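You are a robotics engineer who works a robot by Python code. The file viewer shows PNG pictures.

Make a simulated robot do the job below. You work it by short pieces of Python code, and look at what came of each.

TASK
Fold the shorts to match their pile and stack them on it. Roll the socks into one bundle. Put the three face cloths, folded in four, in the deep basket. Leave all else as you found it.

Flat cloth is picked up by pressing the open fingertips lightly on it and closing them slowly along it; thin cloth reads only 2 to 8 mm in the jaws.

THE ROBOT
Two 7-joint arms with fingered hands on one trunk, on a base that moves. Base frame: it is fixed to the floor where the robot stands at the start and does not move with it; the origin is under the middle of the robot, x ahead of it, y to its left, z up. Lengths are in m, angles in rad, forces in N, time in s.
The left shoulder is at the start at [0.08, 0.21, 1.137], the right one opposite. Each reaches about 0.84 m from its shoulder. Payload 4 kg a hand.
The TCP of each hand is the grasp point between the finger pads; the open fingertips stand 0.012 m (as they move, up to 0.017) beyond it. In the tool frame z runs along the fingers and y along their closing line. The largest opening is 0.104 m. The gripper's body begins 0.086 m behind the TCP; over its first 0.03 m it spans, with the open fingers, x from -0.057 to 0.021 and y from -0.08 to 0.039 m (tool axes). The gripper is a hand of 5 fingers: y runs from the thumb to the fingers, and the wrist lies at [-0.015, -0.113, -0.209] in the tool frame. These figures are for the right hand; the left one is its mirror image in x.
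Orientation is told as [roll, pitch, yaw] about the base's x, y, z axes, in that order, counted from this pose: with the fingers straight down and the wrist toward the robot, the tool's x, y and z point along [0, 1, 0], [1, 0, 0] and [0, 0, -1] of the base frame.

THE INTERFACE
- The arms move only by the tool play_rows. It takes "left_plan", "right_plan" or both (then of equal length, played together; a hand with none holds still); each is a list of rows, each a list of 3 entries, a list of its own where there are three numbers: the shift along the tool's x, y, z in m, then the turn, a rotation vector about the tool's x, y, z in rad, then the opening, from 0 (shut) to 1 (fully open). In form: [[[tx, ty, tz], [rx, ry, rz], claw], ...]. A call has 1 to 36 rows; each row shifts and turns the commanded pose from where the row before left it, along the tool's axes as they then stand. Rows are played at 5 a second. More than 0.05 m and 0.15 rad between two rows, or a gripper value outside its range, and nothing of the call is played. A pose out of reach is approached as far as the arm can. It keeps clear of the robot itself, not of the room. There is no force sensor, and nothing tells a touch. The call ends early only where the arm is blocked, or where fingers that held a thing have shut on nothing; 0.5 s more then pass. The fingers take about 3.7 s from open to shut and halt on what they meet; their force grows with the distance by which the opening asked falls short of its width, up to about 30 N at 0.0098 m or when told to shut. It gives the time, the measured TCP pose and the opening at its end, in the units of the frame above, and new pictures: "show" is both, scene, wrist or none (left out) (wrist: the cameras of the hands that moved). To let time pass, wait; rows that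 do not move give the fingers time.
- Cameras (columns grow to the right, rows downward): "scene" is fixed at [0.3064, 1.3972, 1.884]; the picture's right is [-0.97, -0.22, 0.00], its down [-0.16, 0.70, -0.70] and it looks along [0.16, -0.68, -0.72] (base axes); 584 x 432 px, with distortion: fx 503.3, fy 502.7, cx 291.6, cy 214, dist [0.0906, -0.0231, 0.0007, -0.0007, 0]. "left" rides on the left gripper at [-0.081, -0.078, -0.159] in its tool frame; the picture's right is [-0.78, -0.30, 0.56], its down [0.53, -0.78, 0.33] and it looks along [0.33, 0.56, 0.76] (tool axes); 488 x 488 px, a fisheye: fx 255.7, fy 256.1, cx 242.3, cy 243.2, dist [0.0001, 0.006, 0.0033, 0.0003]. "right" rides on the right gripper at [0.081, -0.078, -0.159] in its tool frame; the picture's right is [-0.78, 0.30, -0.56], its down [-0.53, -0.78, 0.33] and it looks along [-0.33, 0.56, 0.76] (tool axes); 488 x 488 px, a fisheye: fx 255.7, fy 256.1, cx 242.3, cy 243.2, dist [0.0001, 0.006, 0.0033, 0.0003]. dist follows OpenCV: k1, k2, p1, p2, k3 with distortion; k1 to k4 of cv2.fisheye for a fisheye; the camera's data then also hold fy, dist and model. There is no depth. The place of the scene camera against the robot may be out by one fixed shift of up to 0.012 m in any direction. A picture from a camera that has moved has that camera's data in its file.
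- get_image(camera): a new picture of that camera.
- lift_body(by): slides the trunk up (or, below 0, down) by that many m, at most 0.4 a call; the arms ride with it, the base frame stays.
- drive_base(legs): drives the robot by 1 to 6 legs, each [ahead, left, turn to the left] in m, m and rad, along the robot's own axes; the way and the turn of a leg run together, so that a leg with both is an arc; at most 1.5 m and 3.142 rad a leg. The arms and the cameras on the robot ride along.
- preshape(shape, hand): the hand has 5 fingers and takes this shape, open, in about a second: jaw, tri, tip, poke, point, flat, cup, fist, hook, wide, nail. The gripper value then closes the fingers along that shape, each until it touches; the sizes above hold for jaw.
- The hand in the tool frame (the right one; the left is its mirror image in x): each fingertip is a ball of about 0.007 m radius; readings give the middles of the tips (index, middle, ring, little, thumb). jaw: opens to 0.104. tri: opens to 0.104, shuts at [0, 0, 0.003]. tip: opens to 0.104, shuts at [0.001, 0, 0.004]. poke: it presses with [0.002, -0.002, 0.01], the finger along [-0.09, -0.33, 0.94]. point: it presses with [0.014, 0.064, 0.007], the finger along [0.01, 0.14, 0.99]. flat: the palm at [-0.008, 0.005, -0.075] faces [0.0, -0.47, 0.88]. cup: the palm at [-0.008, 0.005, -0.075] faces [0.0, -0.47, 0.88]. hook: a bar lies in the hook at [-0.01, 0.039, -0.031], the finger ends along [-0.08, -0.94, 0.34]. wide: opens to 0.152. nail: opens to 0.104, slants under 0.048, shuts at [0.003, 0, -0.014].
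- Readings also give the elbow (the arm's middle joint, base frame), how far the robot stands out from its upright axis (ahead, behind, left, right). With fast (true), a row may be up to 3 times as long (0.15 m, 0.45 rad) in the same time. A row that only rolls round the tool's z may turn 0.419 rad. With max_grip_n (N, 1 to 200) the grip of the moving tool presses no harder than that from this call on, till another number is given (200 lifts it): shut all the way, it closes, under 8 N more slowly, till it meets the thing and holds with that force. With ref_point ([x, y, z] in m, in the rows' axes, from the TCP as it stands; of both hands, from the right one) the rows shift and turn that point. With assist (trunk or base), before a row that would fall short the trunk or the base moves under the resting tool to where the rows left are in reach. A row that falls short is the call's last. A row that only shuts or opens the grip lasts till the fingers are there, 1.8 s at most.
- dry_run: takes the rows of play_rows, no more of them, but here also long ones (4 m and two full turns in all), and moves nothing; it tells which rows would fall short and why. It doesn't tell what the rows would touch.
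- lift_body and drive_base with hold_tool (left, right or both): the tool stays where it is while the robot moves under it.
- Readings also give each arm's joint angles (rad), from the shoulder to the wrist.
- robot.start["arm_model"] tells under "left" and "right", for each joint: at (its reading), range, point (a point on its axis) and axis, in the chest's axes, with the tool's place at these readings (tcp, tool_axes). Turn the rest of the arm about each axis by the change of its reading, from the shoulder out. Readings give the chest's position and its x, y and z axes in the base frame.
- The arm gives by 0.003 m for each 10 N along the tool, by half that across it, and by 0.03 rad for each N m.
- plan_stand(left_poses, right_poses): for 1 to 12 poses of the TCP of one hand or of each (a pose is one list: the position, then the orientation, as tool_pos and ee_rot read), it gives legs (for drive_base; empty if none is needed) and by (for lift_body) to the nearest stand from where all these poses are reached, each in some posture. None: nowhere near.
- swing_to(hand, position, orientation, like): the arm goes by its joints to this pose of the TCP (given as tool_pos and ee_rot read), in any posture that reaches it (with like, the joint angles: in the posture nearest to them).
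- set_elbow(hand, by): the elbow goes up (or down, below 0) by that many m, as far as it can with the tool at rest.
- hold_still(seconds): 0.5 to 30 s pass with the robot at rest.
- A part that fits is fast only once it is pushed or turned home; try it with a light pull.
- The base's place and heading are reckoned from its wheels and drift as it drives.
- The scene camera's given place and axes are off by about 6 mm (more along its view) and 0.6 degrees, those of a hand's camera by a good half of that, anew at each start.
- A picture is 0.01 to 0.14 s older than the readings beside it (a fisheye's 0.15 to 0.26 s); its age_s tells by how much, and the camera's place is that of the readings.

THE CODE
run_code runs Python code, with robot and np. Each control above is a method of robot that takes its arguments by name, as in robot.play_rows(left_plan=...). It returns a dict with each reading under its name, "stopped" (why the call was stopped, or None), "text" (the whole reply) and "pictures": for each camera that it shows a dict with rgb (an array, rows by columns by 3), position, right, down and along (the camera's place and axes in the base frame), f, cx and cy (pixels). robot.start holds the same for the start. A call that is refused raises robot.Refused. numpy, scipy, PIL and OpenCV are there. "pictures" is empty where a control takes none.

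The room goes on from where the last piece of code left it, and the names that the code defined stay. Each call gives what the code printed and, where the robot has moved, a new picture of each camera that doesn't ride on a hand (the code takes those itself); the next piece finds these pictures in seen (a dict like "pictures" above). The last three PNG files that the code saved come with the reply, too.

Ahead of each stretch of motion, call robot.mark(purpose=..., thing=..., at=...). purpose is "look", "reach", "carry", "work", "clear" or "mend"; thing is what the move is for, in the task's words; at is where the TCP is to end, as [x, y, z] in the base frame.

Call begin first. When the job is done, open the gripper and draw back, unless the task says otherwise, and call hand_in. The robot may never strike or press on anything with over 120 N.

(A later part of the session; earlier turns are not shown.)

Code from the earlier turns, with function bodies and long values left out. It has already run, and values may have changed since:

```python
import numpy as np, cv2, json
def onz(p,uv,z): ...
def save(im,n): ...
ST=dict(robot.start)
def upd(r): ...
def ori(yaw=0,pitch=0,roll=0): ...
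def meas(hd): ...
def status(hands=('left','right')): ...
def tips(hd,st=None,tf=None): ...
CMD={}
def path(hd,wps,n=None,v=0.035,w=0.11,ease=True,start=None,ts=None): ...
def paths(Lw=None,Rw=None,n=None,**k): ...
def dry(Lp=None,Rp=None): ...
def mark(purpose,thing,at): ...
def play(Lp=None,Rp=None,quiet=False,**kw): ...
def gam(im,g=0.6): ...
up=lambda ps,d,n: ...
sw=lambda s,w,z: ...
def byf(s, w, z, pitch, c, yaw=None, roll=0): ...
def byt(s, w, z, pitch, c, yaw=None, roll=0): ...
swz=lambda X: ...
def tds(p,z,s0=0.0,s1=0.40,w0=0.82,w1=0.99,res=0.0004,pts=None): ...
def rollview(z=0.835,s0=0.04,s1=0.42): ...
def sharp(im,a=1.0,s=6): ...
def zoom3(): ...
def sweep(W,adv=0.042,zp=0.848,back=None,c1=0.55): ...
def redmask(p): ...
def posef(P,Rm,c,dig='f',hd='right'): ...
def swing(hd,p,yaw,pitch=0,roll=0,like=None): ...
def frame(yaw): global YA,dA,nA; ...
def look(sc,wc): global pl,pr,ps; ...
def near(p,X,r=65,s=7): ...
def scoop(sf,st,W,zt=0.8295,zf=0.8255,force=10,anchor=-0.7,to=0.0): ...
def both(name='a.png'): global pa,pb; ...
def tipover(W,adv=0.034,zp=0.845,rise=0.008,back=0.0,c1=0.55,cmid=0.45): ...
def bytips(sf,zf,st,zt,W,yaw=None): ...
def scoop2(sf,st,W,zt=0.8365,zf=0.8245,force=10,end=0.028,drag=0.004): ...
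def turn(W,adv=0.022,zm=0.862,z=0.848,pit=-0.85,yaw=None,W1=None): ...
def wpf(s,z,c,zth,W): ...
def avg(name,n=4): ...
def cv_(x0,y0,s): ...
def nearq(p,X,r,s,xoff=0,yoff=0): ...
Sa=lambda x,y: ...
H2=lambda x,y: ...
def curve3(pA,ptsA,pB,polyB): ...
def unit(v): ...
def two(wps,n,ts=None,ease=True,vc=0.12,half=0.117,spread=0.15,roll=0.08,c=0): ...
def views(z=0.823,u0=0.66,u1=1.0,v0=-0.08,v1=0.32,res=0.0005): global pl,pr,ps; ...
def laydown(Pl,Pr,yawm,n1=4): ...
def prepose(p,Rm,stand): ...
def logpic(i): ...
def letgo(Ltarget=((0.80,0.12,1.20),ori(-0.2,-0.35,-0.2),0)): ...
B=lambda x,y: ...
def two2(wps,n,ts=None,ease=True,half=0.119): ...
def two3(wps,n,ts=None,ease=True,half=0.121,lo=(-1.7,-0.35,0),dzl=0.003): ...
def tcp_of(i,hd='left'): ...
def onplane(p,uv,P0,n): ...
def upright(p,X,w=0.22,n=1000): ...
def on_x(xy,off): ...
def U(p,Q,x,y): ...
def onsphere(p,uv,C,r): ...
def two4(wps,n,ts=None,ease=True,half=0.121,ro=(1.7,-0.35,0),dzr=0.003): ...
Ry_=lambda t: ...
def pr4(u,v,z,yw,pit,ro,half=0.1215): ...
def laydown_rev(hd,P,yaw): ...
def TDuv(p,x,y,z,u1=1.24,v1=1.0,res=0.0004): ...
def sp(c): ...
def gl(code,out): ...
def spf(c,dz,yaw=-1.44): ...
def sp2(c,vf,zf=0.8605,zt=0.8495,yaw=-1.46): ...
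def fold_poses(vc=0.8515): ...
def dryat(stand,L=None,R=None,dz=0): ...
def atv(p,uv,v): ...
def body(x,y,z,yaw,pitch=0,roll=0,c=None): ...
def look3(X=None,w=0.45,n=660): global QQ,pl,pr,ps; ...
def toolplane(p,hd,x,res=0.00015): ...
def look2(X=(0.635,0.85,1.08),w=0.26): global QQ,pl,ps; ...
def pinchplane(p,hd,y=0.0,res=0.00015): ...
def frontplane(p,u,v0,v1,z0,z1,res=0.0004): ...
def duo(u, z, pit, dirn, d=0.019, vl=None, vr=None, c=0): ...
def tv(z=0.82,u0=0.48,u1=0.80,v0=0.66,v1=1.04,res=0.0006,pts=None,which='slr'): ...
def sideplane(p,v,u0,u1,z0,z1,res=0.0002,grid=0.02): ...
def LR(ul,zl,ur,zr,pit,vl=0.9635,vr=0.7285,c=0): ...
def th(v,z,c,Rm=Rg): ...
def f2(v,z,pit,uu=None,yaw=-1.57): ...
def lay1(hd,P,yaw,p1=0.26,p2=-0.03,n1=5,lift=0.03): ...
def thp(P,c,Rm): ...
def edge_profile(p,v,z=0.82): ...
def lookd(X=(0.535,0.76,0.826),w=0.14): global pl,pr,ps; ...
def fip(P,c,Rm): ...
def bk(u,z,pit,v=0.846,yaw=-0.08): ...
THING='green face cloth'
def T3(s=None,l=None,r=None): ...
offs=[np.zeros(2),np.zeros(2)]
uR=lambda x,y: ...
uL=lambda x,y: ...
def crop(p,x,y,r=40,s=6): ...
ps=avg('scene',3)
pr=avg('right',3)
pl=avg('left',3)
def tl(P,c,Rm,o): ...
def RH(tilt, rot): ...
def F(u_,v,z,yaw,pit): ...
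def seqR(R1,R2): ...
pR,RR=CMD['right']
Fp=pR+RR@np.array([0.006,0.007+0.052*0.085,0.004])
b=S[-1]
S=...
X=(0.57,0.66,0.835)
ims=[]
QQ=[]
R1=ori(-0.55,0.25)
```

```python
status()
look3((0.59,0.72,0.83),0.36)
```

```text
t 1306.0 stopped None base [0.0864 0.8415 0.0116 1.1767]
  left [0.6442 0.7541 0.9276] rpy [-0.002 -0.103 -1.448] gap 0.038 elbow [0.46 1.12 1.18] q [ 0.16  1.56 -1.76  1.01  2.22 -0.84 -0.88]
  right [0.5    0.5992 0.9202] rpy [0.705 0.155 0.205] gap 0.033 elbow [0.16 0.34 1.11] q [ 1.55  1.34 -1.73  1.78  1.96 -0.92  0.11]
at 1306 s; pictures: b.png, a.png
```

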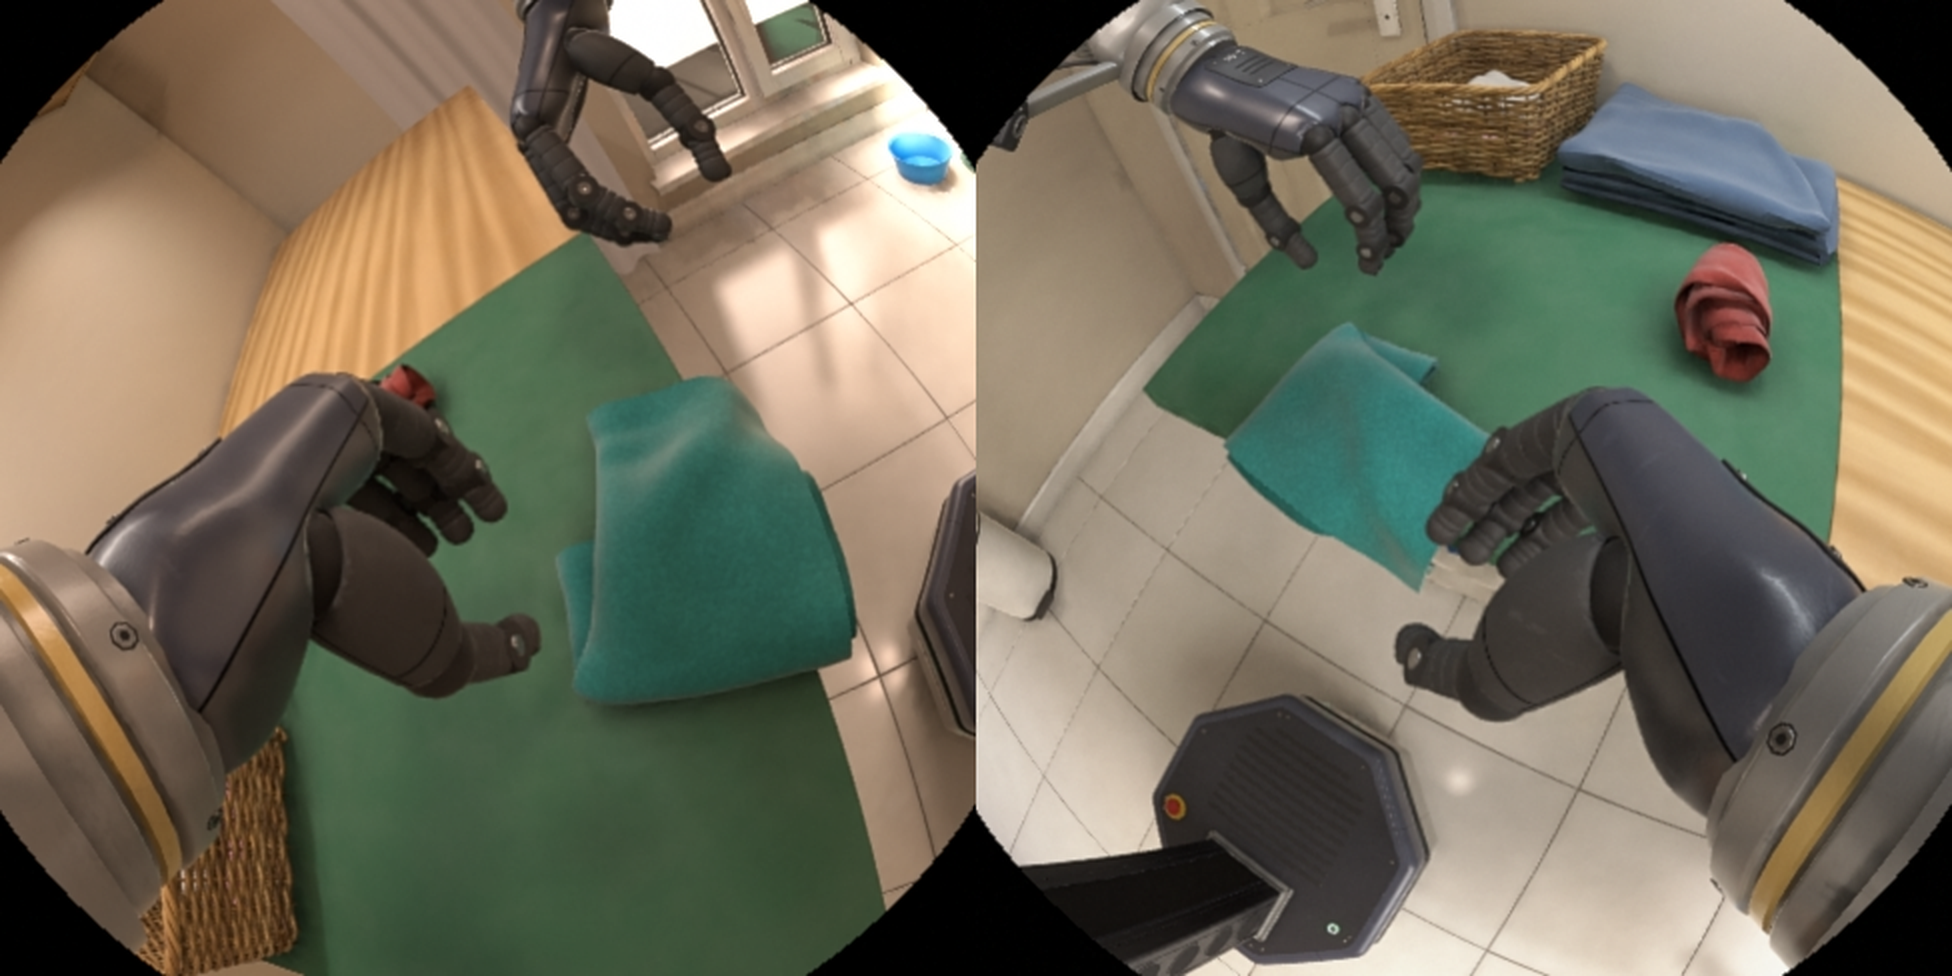

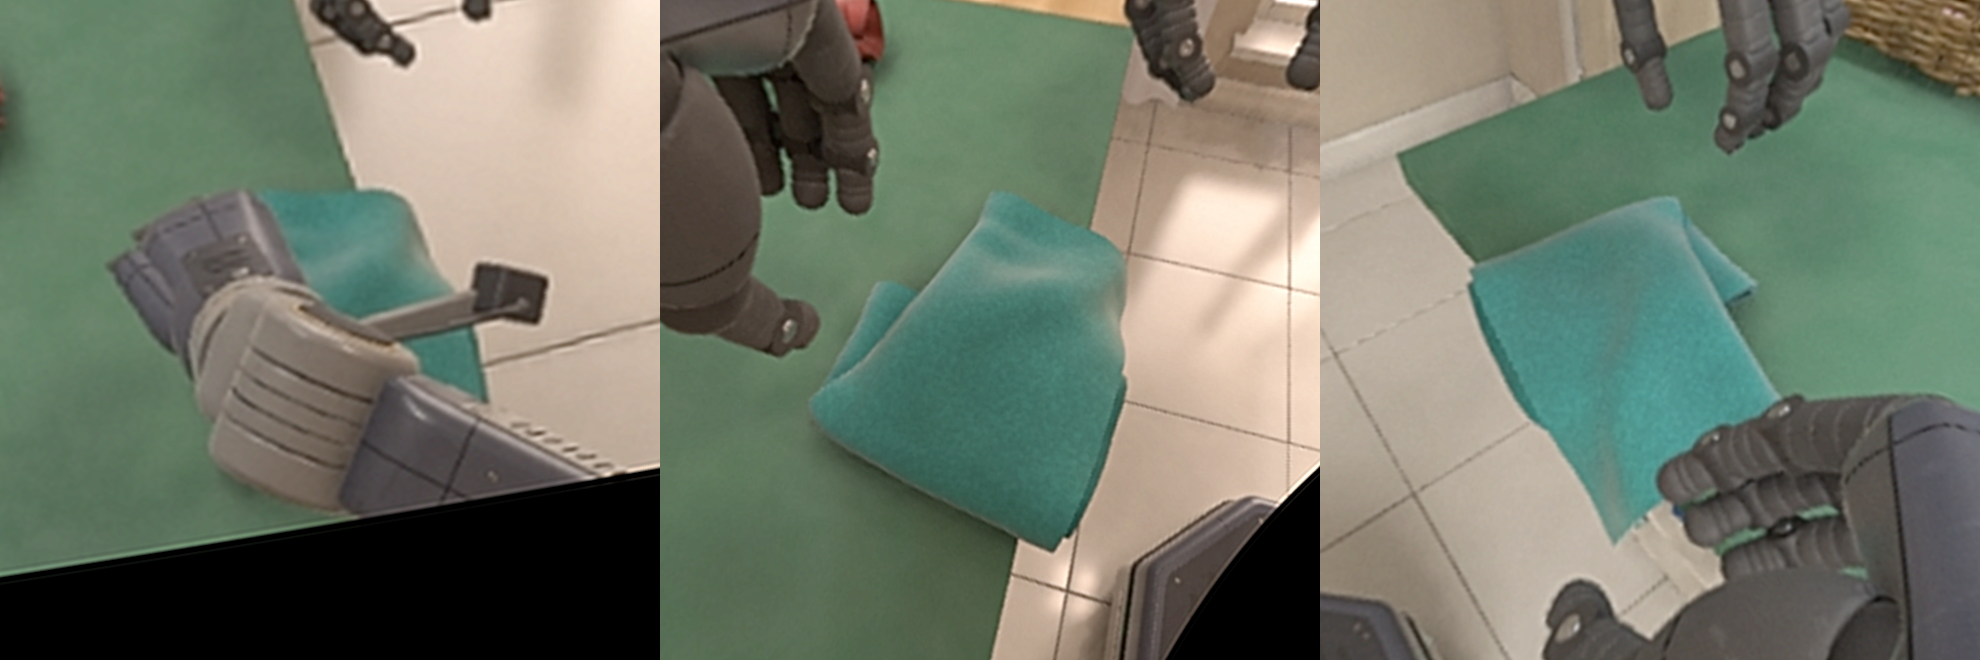

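```python
Rm=ori(-0.55,0.25)
P1=posef((0.587,0.657,0.841),Rm,0.5,'t','left'); print(P1[0])
def tipsat(P,Rm,c,hd):
    sx=1 if hd=='right' else -1
    o=np.array([[0.006,0.059,0.003],[-0.011,0.059,0.004],[-0.028,0.06,0],[-0.043,0.057,-0.019],[0,-0.06,0.002]]); s=np.array([[0.006,0.007,0.004],[-0.011,0.007,0.004],[-0.027,0.008,0],[-0.042,0.01,-0.012],[0,-0.008,0.003]])
    t=s+(o-s)*c; t[:,0]*=sx
    return np.array(P)+t@Rm.T
tp=tipsat(*P1,'left'); print(tp.round(4))
tv(0.83,0.48,0.72,0.58,0.88,0.0005,pts=[tuple(t) for t in tp])
print(CMD['left'][0],meas('left')[0],CMD['right'][0],meas('right')[0])
```

```text
[0.6157 0.6394 0.8355]
[[0.6391 0.618  0.8239]
 [0.6479 0.6326 0.8235]
 [0.6582 0.6456 0.8271]
 [0.6689 0.6567 0.8422]
 [0.5871 0.6569 0.8415]]
[0.6436 0.7547 0.928 ] [0.6442 0.7541 0.9276] [0.5  0.6  0.92] [0.5    0.5992 0.9202]
at 1306 s; pictures: a.png
```

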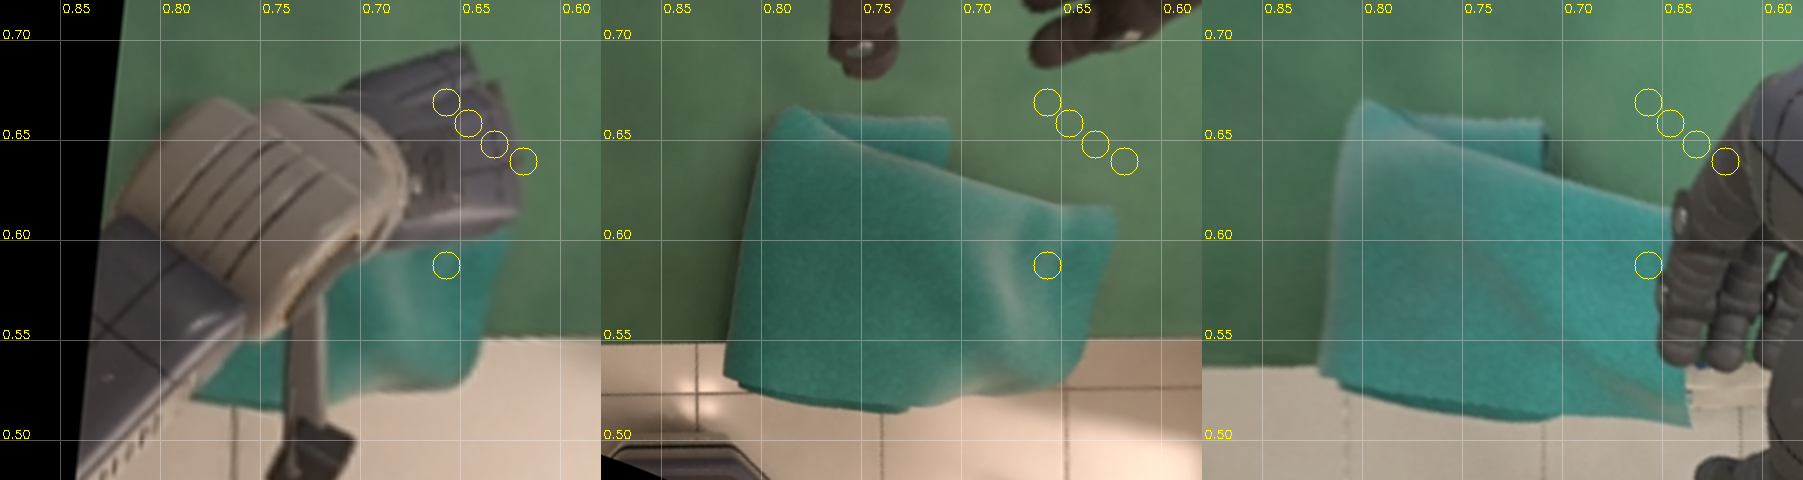

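```python
Rm=ori(-0.55,0.19)
P1=posef((0.587,0.657,0.841),Rm,0.5,'t','left'); print(P1[0]); print(tipsat(*P1,'left').round(4))
Lw=[(P1[0]+[0.004,0.03,0.06],ori(-0.8,0.12),0.48),(P1[0]+[0,0,0.022],Rm,0.5)]
Rw=[((0.495,0.59,0.90),ori(0.3,-0.35,0.3),0.4),((0.495,0.61,0.865),ori(0.3,-0.85),0.5)]
Lp,Rp=paths(Lw,Rw)
print(len(Lp)); dry(Lp,Rp)
```

```text
[0.6159 0.6393 0.8375]
[[0.6399 0.6175 0.8279]
 [0.6487 0.6321 0.8274]
 [0.6588 0.6452 0.8311]
 [0.6687 0.6568 0.8464]
 [0.5871 0.657  0.8415]]
15
DRY: right hand would fall short: row 11, 12, 13, 14 (row 11: joint 1 at its end (1 is at the shoulder); short by 0.007 m and 0.105 rad; another posture of the arm reaches the last pose; with assist the robot looks for a place from which the rows are in reach)
at 1306 s; pictures: scene
```

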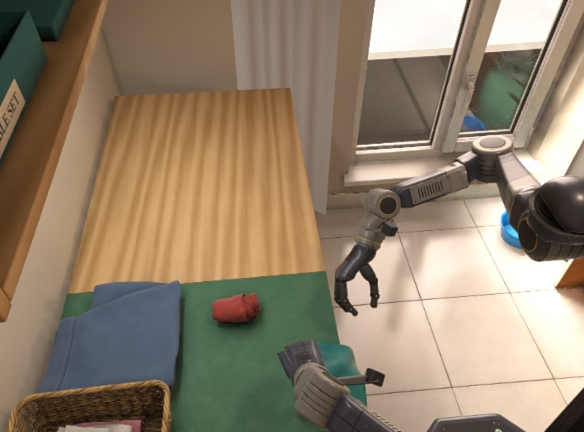

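```python
print([ (j['range']) for j in robot.start['arm_model']['right']['joints']] if isinstance(robot.start['arm_model']['right'],dict) and 'joints' in robot.start['arm_model']['right'] else robot.start['arm_model']['right'])
for name,Rw in [('a',[((0.505,0.60,0.90),ori(0.4,-0.35,0.3),0.4),((0.505,0.615,0.865),ori(0.6,-0.7),0.5)]),
           ('b',[((0.505,0.60,0.90),ori(0.3,-0.35,0.3),0.4),((0.51,0.62,0.86),ori(0.3,-0.75),0.5)]),
           ('c',[((0.505,0.60,0.90),ori(0.5,-0.35,0.3),0.4),((0.505,0.61,0.865),ori(0.9,-0.8),0.5)]),
           ('d',[((0.505,0.60,0.90),ori(0.3,-0.35,0.3),0.4),((0.51,0.62,0.86),ori(0.3,-0.75),0.5),((0.545,0.66,0.83),ori(0.3,-0.85),0.4)]),
           ]:
    print(name); dry(None,path('right',Rw))
```

```text
{'at': [-1.42733, 1.01613, 0.81105, 1.81375, -1.06762, -1.69279, 0.04643], 'range': [[-1.8675, 1.8675], [-1.15192, 2.16421], [-2.56563, 2.56563], [0.03491, 2.56563], [-2.86234, 2.86234], [-2.00713, 2.00713], [-3.00197, 3.00197]], 'point': [[0.0782, -0.2125, 0.0698], [0.0783, -0.2123, -0.0002], [0.0893, -0.1365, -0.0474], [0.0997, 0.0353, -0.1694], [0.1624, 0.0219, -0.0952], [0.3085, 0.0309, 0.0468], [0.3508, 0.0311, -0.0089]], 'axis': [[0.0015, 0.0021, -1.0], [0.9897, -0.1431, 0.0012], [0.1224, 0.8424, -0.5247], [0.628, -0.4751, -0.6163], [0.7165, 0.044, 0.6962], [0.0368, -0.999, 0.0252], [0.6043, 0.0022, -0.7968]], 'slides': [False, False, False, False, False, False, False], 'tcp': [0.4227, 0.0465, -0.162], 'tool_axes': [[0.0001, 1.0, 0.0028], [1.0, -0.0001, 0.0031], [0.0031, 0.0028, -1.0]]}
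a
DRY: right hand would fall short: row 12 (row 12: joint 1, 5 at its end (1 is at the shoulder); short by 0.005 m and 0.052 rad; another posture of the arm reaches the last pose; with assist the robot looks for a place from which the rows are in reach)
b
DRY: every row is in reach
c
DRY: every row is in reach
d
DRY: every row is in reach
at 1306 s; pictures: scene
```

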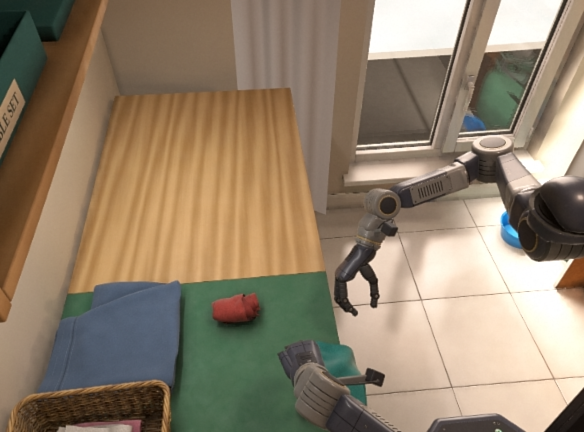

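```python
Rw=[((0.505,0.60,0.90),ori(0.3,-0.35,0.3),0.4),((0.51,0.62,0.86),ori(0.3,-0.75),0.5)]
Lp,Rp=paths(Lw,Rw)
if dry(Lp,Rp):
    mark('mend',THING,P1[0])
    play(Lp,Rp)
    look3((0.59,0.66,0.83),0.26); print(tips('left').round(4)); status()
```

```text
DRY: every row is in reach
l t=1312.4 p [0.6164 0.639  0.8596] d(mm) [ 0.4 -0.2  0.1] dR [-0.     0.     0.003] gap 0.0512 tipz [0.8426 0.8429 0.8466 0.8578 0.8563] elb [0.44 0.94 1.2 ]
r t=1312.4 p [0.5093 0.6191 0.8599] d(mm) [-0.7 -0.9 -0.1] dR [-0.     0.006  0.009] gap 0.0502 tipz [0.8725 0.8715 0.8756 0.8858 0.8287] elb [0.12 0.35 1.09]
[[0.6403 0.6179 0.8496]
 [0.6502 0.633  0.8499]
 [0.6585 0.6459 0.8536]
 [0.6693 0.656  0.8648]
 [0.5876 0.6573 0.8633]]
t 1312.4 stopped None base [0.0864 0.8415 0.0116 1.1762]
  left [0.6164 0.639  0.8596] rpy [ 0.     0.19  -0.547] gap 0.0512 elbow [0.44 0.94 1.2 ] q [-0.44  1.62 -2.17  0.75  1.76 -0.83  0.68]
  right [0.5093 0.6191 0.8599] rpy [ 0.002 -0.744  0.308] gap 0.0502 elbow [0.12 0.35 1.09] q [ 1.71  1.23 -2.53  2.01 -1.51 -0.59  2.4 ]
at 1312 s; pictures: scene, b.png, a.png
```

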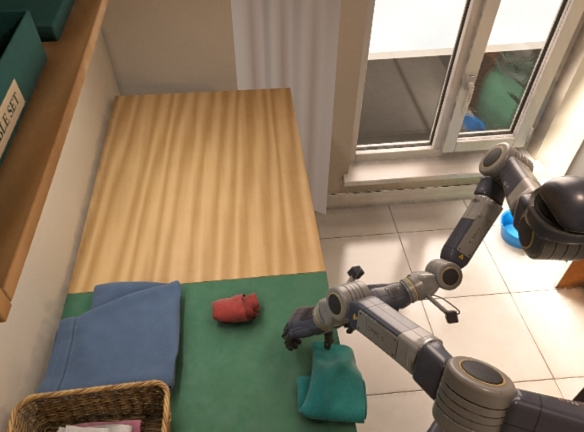

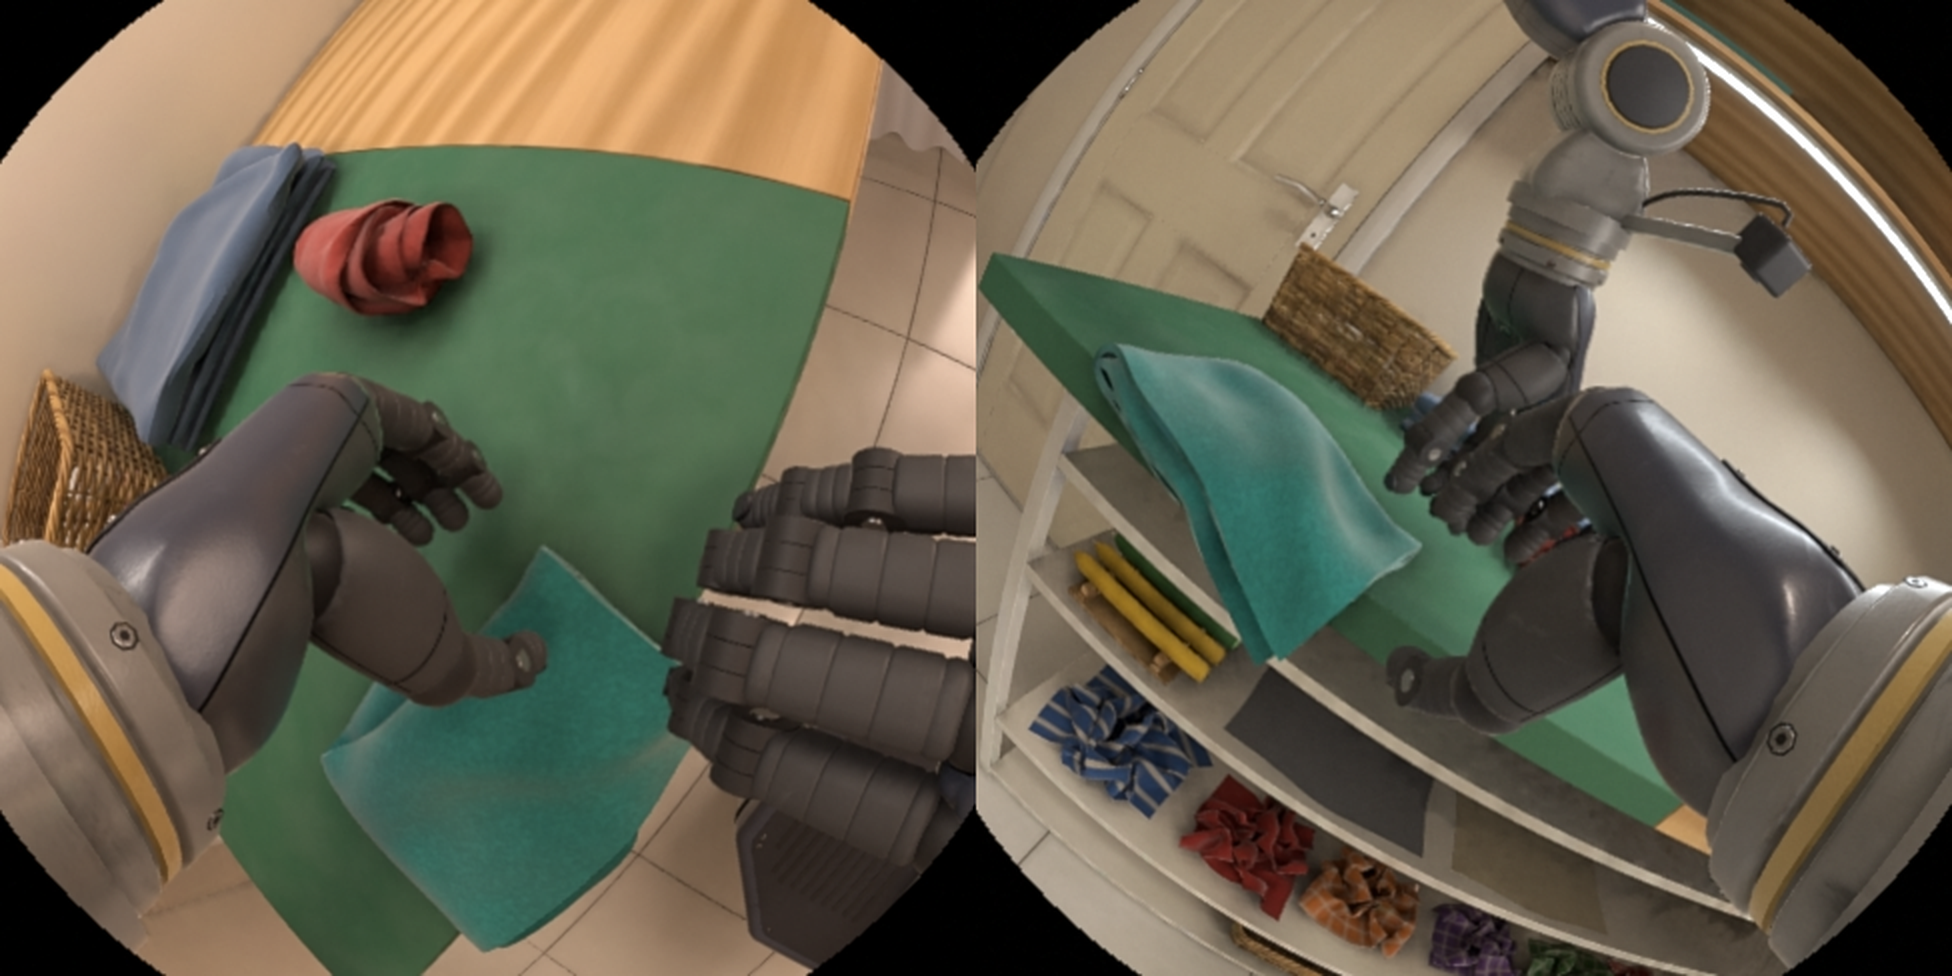

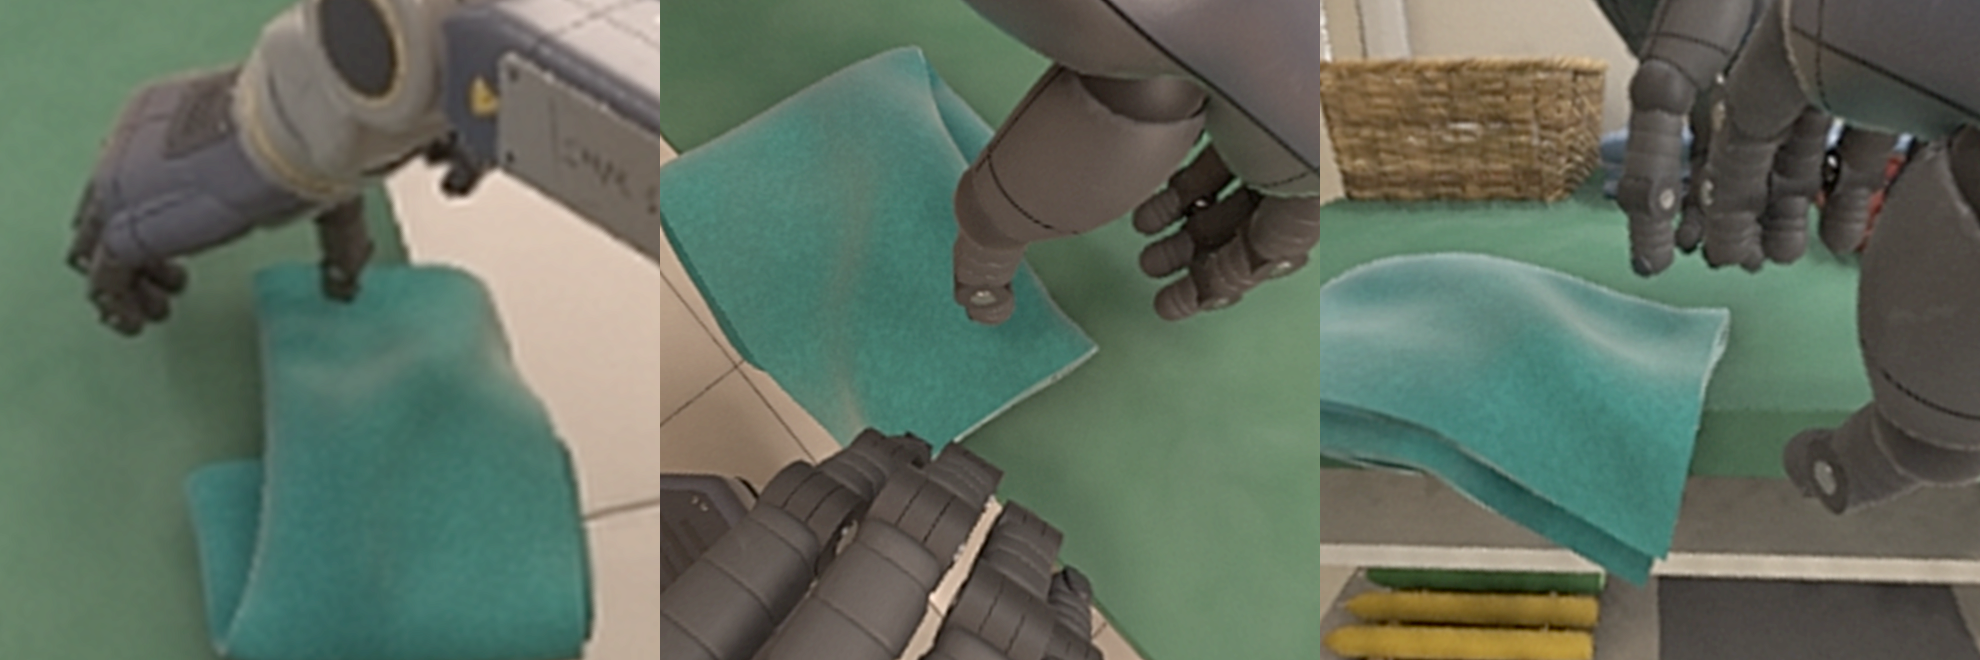

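```python
print(T3(l=(1097,349),r=(1728,311)))
print(T3(s=(256,268),l=(1097,349),r=(1728,311)))
for nm,(x,y) in dict(thumb=(1650,258)).items(): print(T3(l=(985,303),r=(x,y)))
# table edge where hem meets
def ray(p,Q,x,y): return U(p,Q,x,y)
for z in (0.825,0.83,0.835): print(z,onz(pl,U(pl,QQ[1],1097-660,349)-offs[1],z),onz(pl,U(pl,QQ[1],955-660,441)-offs[1],z),onz(pl,U(pl,QQ[1],1030-660,270)-offs[1],z))
for v in (0.64,0.65,0.66): print(v,atv(pr,U(pr,QQ[2],1666-1320,558),v),atv(pr,U(pr,QQ[2],1648-1320,584),v))
```

```text
(array([0.6154, 0.6271, 0.8298]), [0.0012, 0.0012])
(array([0.613 , 0.6269, 0.8316]), [0.0013, 0.0018, 0.0017])
(array([0.587 , 0.6595, 0.8597]), [0.0003, 0.0003])
0.825 [[0.6172 0.6266 0.825 ]] [[0.5515 0.6374 0.825 ]] [[0.6226 0.6704 0.825 ]]
0.83 [[0.6151 0.6259 0.83  ]] [[0.551  0.6364 0.83  ]] [[0.6204 0.6686 0.83  ]]
0.835 [[0.613  0.6252 0.835 ]] [[0.5505 0.6355 0.835 ]] [[0.6182 0.6668 0.835 ]]
0.64 [0.1915 0.64   1.0341] [0.2604 0.64   0.9841]
0.65 [0.5017 0.65   0.791 ] [0.418  0.65   0.8517]
0.66 [0.8119 0.66   0.548 ] [0.5757 0.66   0.7193]
at 1312 s; pictures: none, as the robot has not moved
```

```python
mark('mend',THING,P1[0])
S=path('left',[P1],n=5)
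CMD_bak=CMD['left']; 
p,Rm_,c0=P1; y=Rm_[:,1].copy(); y[2]=0; n=12
for i in range(1,n+1):
    c=c0*(1-i/n); S.append((p-y*(c0-max(c,0.05))*0.052+[0,0,-0.0065*min(1,i/9)],Rm_,c))
S+=[S[-1]]*2
play(S,None,max_grip_n=10)
look3((0.59,0.66,0.83),0.22); print(tips('left').round(4))
```

```text
l t=1316.6 p [0.5978 0.6502 0.8338] d(mm) [ 1.5 -1.1  2.8] dR [-0.004 -0.003  0.003] gap 0.0119 tipz [0.8203 0.822  0.8259 0.8364 0.8286] elb [0.45 0.96 1.19]
[[0.6047 0.6396 0.8273]
 [0.6137 0.6536 0.829 ]
 [0.6191 0.6703 0.8329]
 [0.6303 0.6801 0.8434]
 [0.5928 0.6521 0.8356]]
at 1317 s; pictures: scene, b.png, a.png
```

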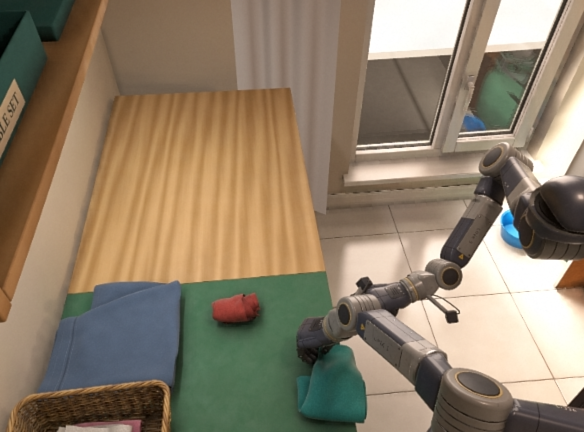

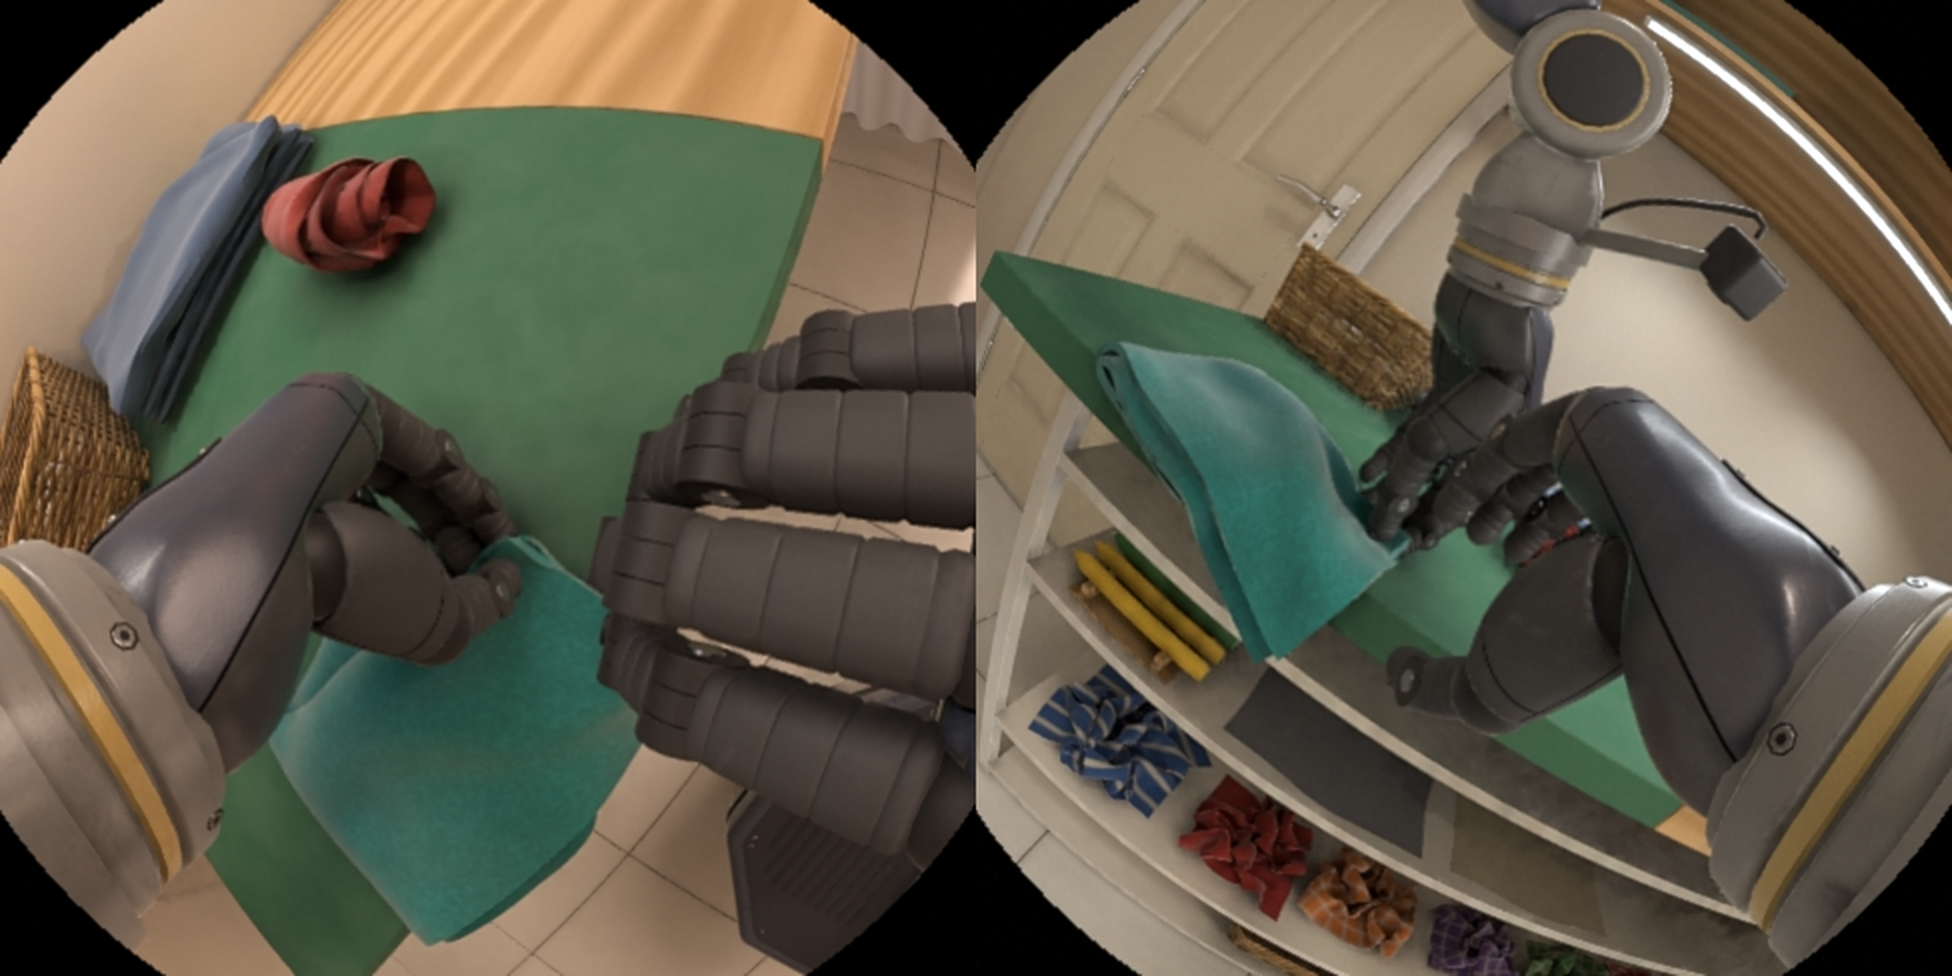

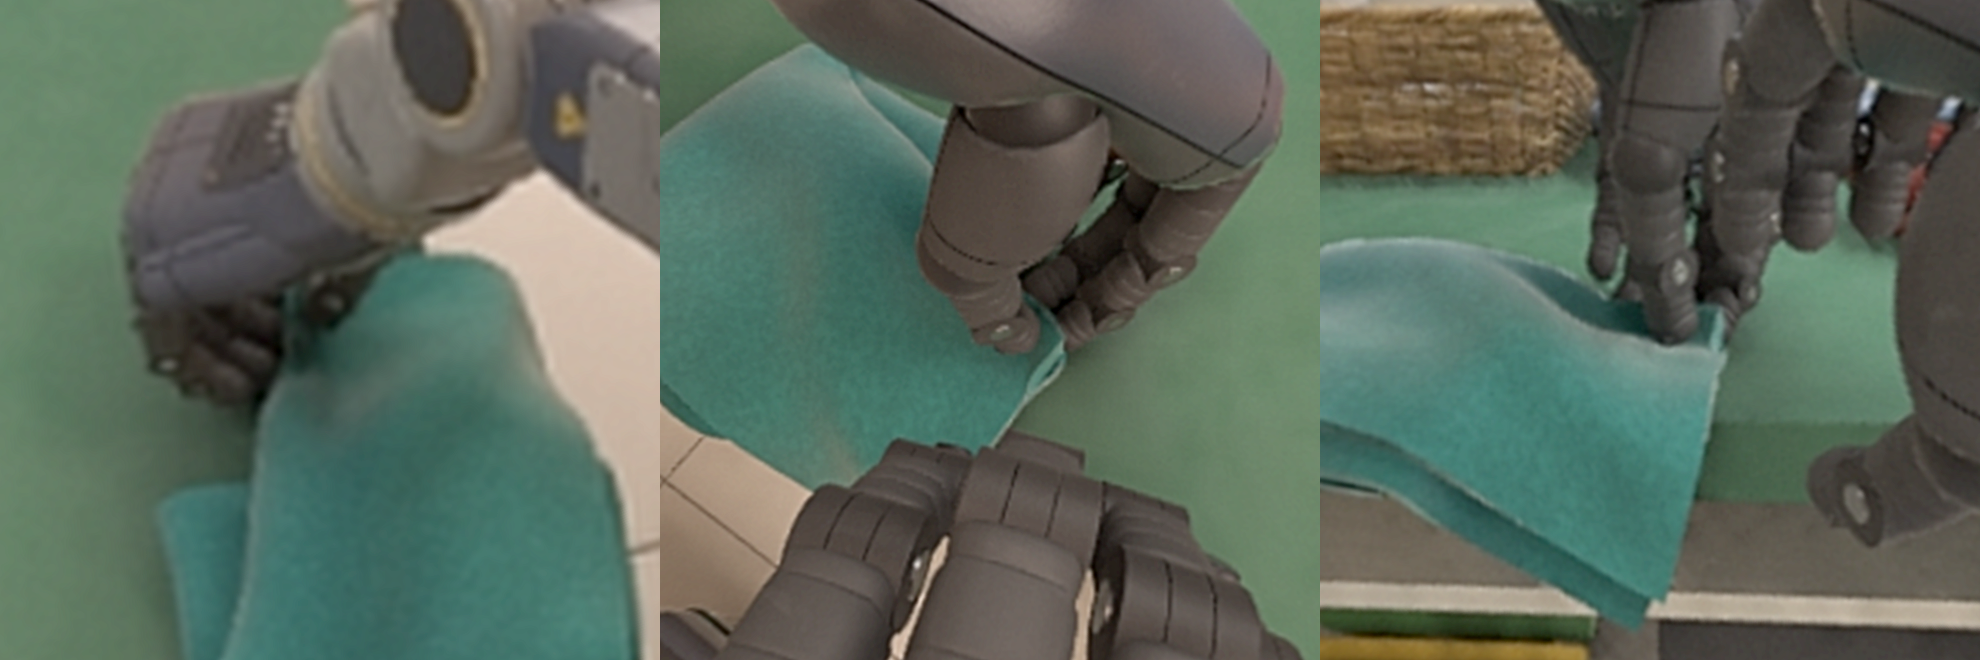

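```python
p0=CMD['left'][0].copy()
mark('mend',THING,(0.640,0.660,0.843))
S=path('left',[(p0+[0.001,0,0.0045],None,0.0)],n=3)
S+=[S[-1]]*2
S+=path('left',[((0.615,0.655,0.841),ori(-0.53,0.21),0.0),((0.640,0.660,0.843),ori(-0.5,0.24),0.0)],n=9,start=S[-1])
play(S,None)
look3((0.58,0.68,0.83),0.26); print(tips('left').round(4))
```

```text
l t=1319.8 p [0.6402 0.66   0.8435] d(mm) [ 0.2 -0.   0.5] dR [ 0.003  0.002 -0.001] gap 0.0116 tipz [0.8306 0.8311 0.8346 0.846  0.8365] elb [0.45 0.95 1.17]
[[0.6457 0.6497 0.8376]
 [0.6557 0.6643 0.8381]
 [0.6596 0.6814 0.8416]
 [0.6706 0.6913 0.853 ]
 [0.6354 0.6615 0.8435]]
at 1320 s; pictures: scene, b.png, a.png
```

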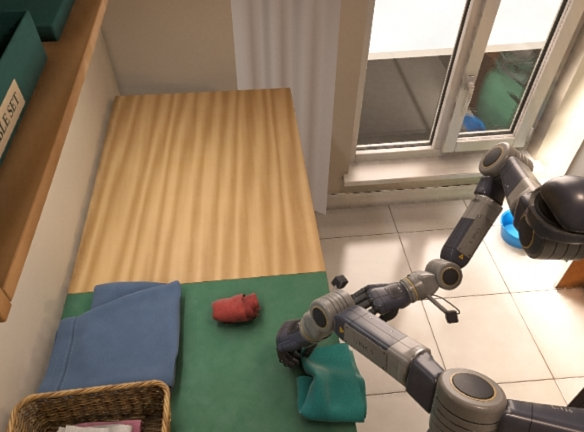

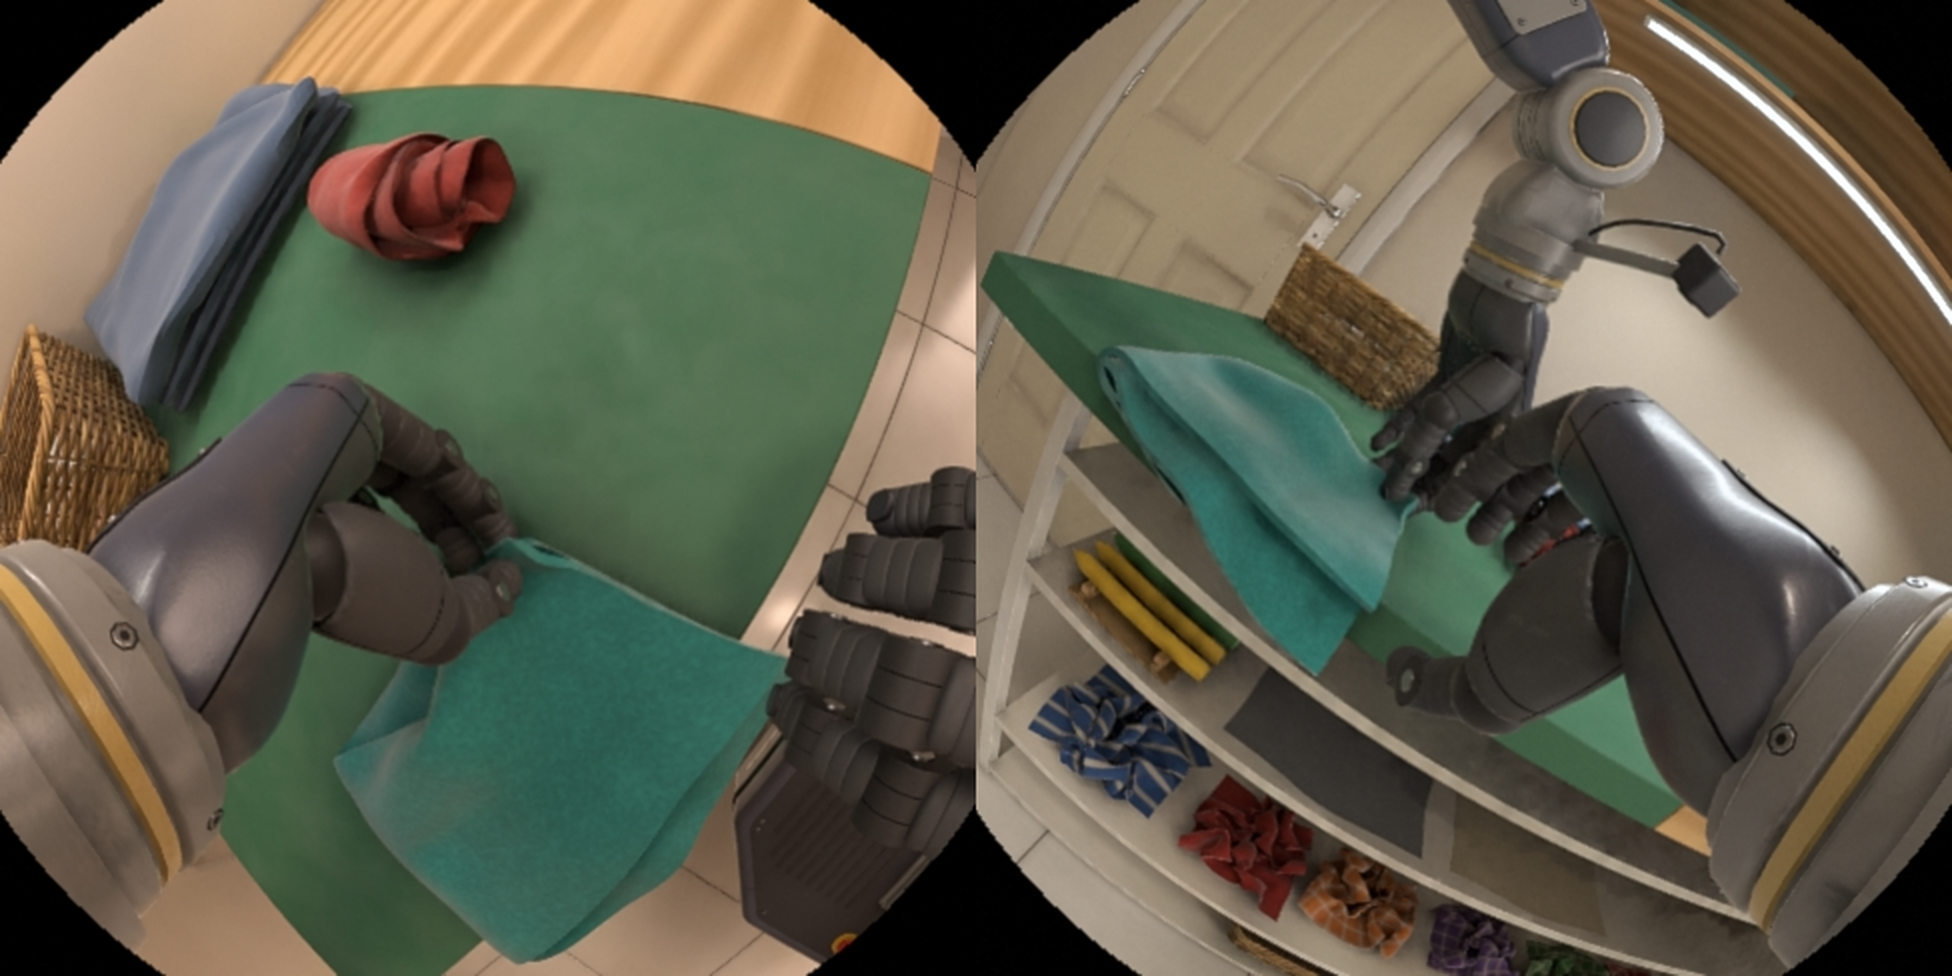

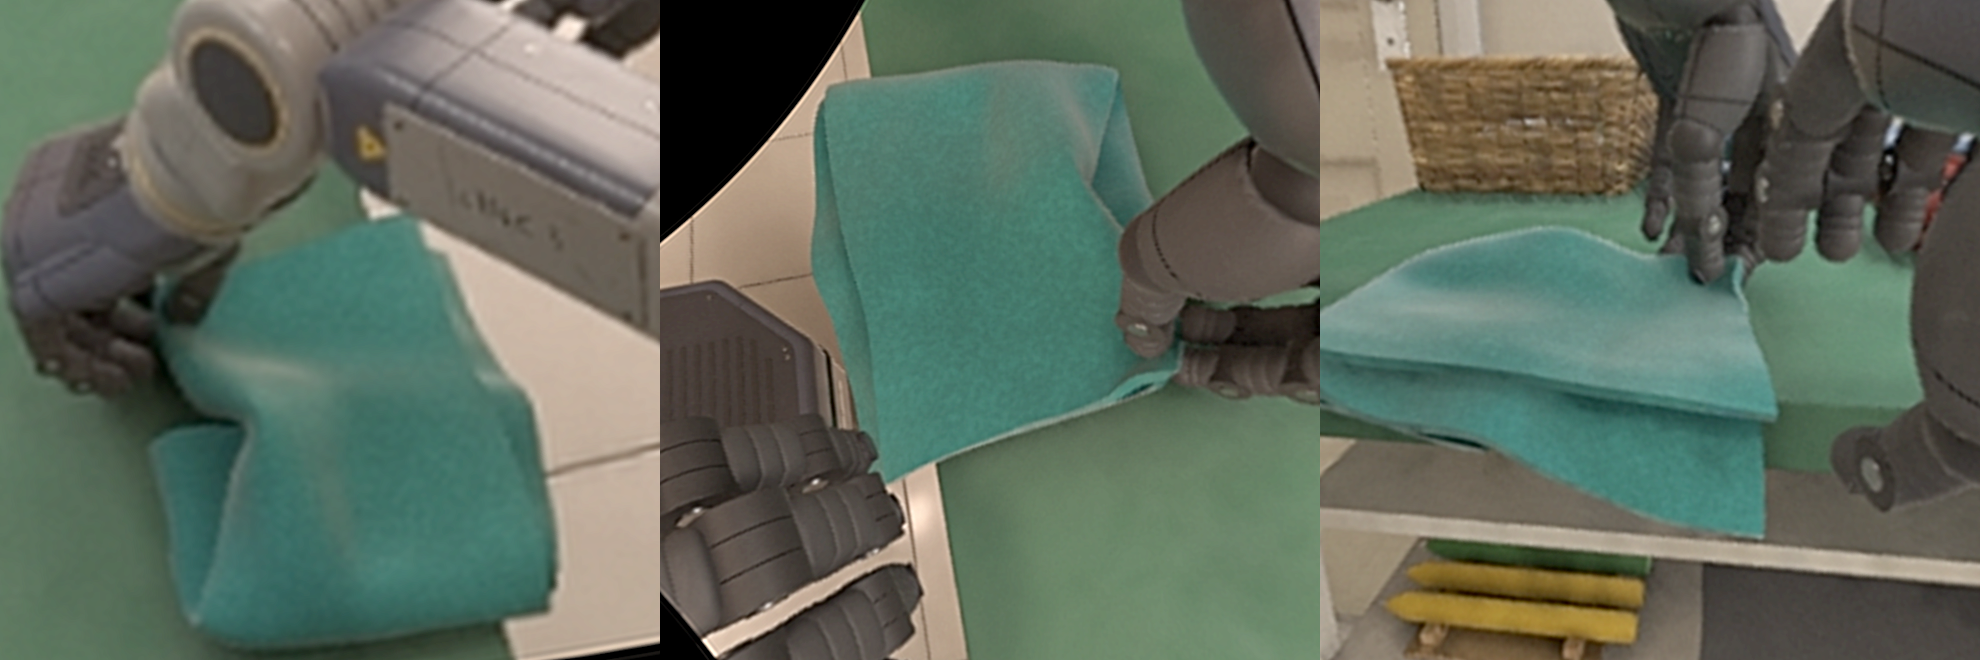

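```python
print('top corner',T3(l=(886,480),r=(1777,418)),T3(s=(415,216),r=(1777,418)),T3(s=(415,216),l=(886,480),r=(1777,418)))
print('2nd corner',T3(s=(443,253),r=(1763,537)))
print('fold near',T3(s=(548,608),l=(828,87)),'fold far',T3(s=(192,618),l=(1116,69)))
print('kink',T3(s=(250,418),l=(1088,182),r=(1555,228)))
print('hem',T3(l=(1100,402),r=(1748,310)))
tv(0.828,0.48,0.72,0.58,0.88,0.0005)
```

```text
top corner (array([0.5311, 0.6321, 0.8206]), [0.0005, 0.0005]) (array([0.5311, 0.6325, 0.82  ]), [0.0011, 0.0011]) (array([0.5311, 0.6325, 0.82  ]), [0.001, 0.0001, 0.0011])
2nd corner (array([0.518 , 0.634 , 0.7839]), [0.0001, 0.0001])
fold near (array([0.5309, 0.8167, 0.8314]), [0.0028, 0.0028]) fold far (array([0.6625, 0.7896, 0.8422]), [0.0016, 0.0016])
kink (array([0.6243, 0.7246, 0.859 ]), [0.0016, 0.0041, 0.0047])
hem (array([0.6149, 0.643 , 0.8285]), [0.001, 0.001])
at 1320 s; pictures: a.png
```

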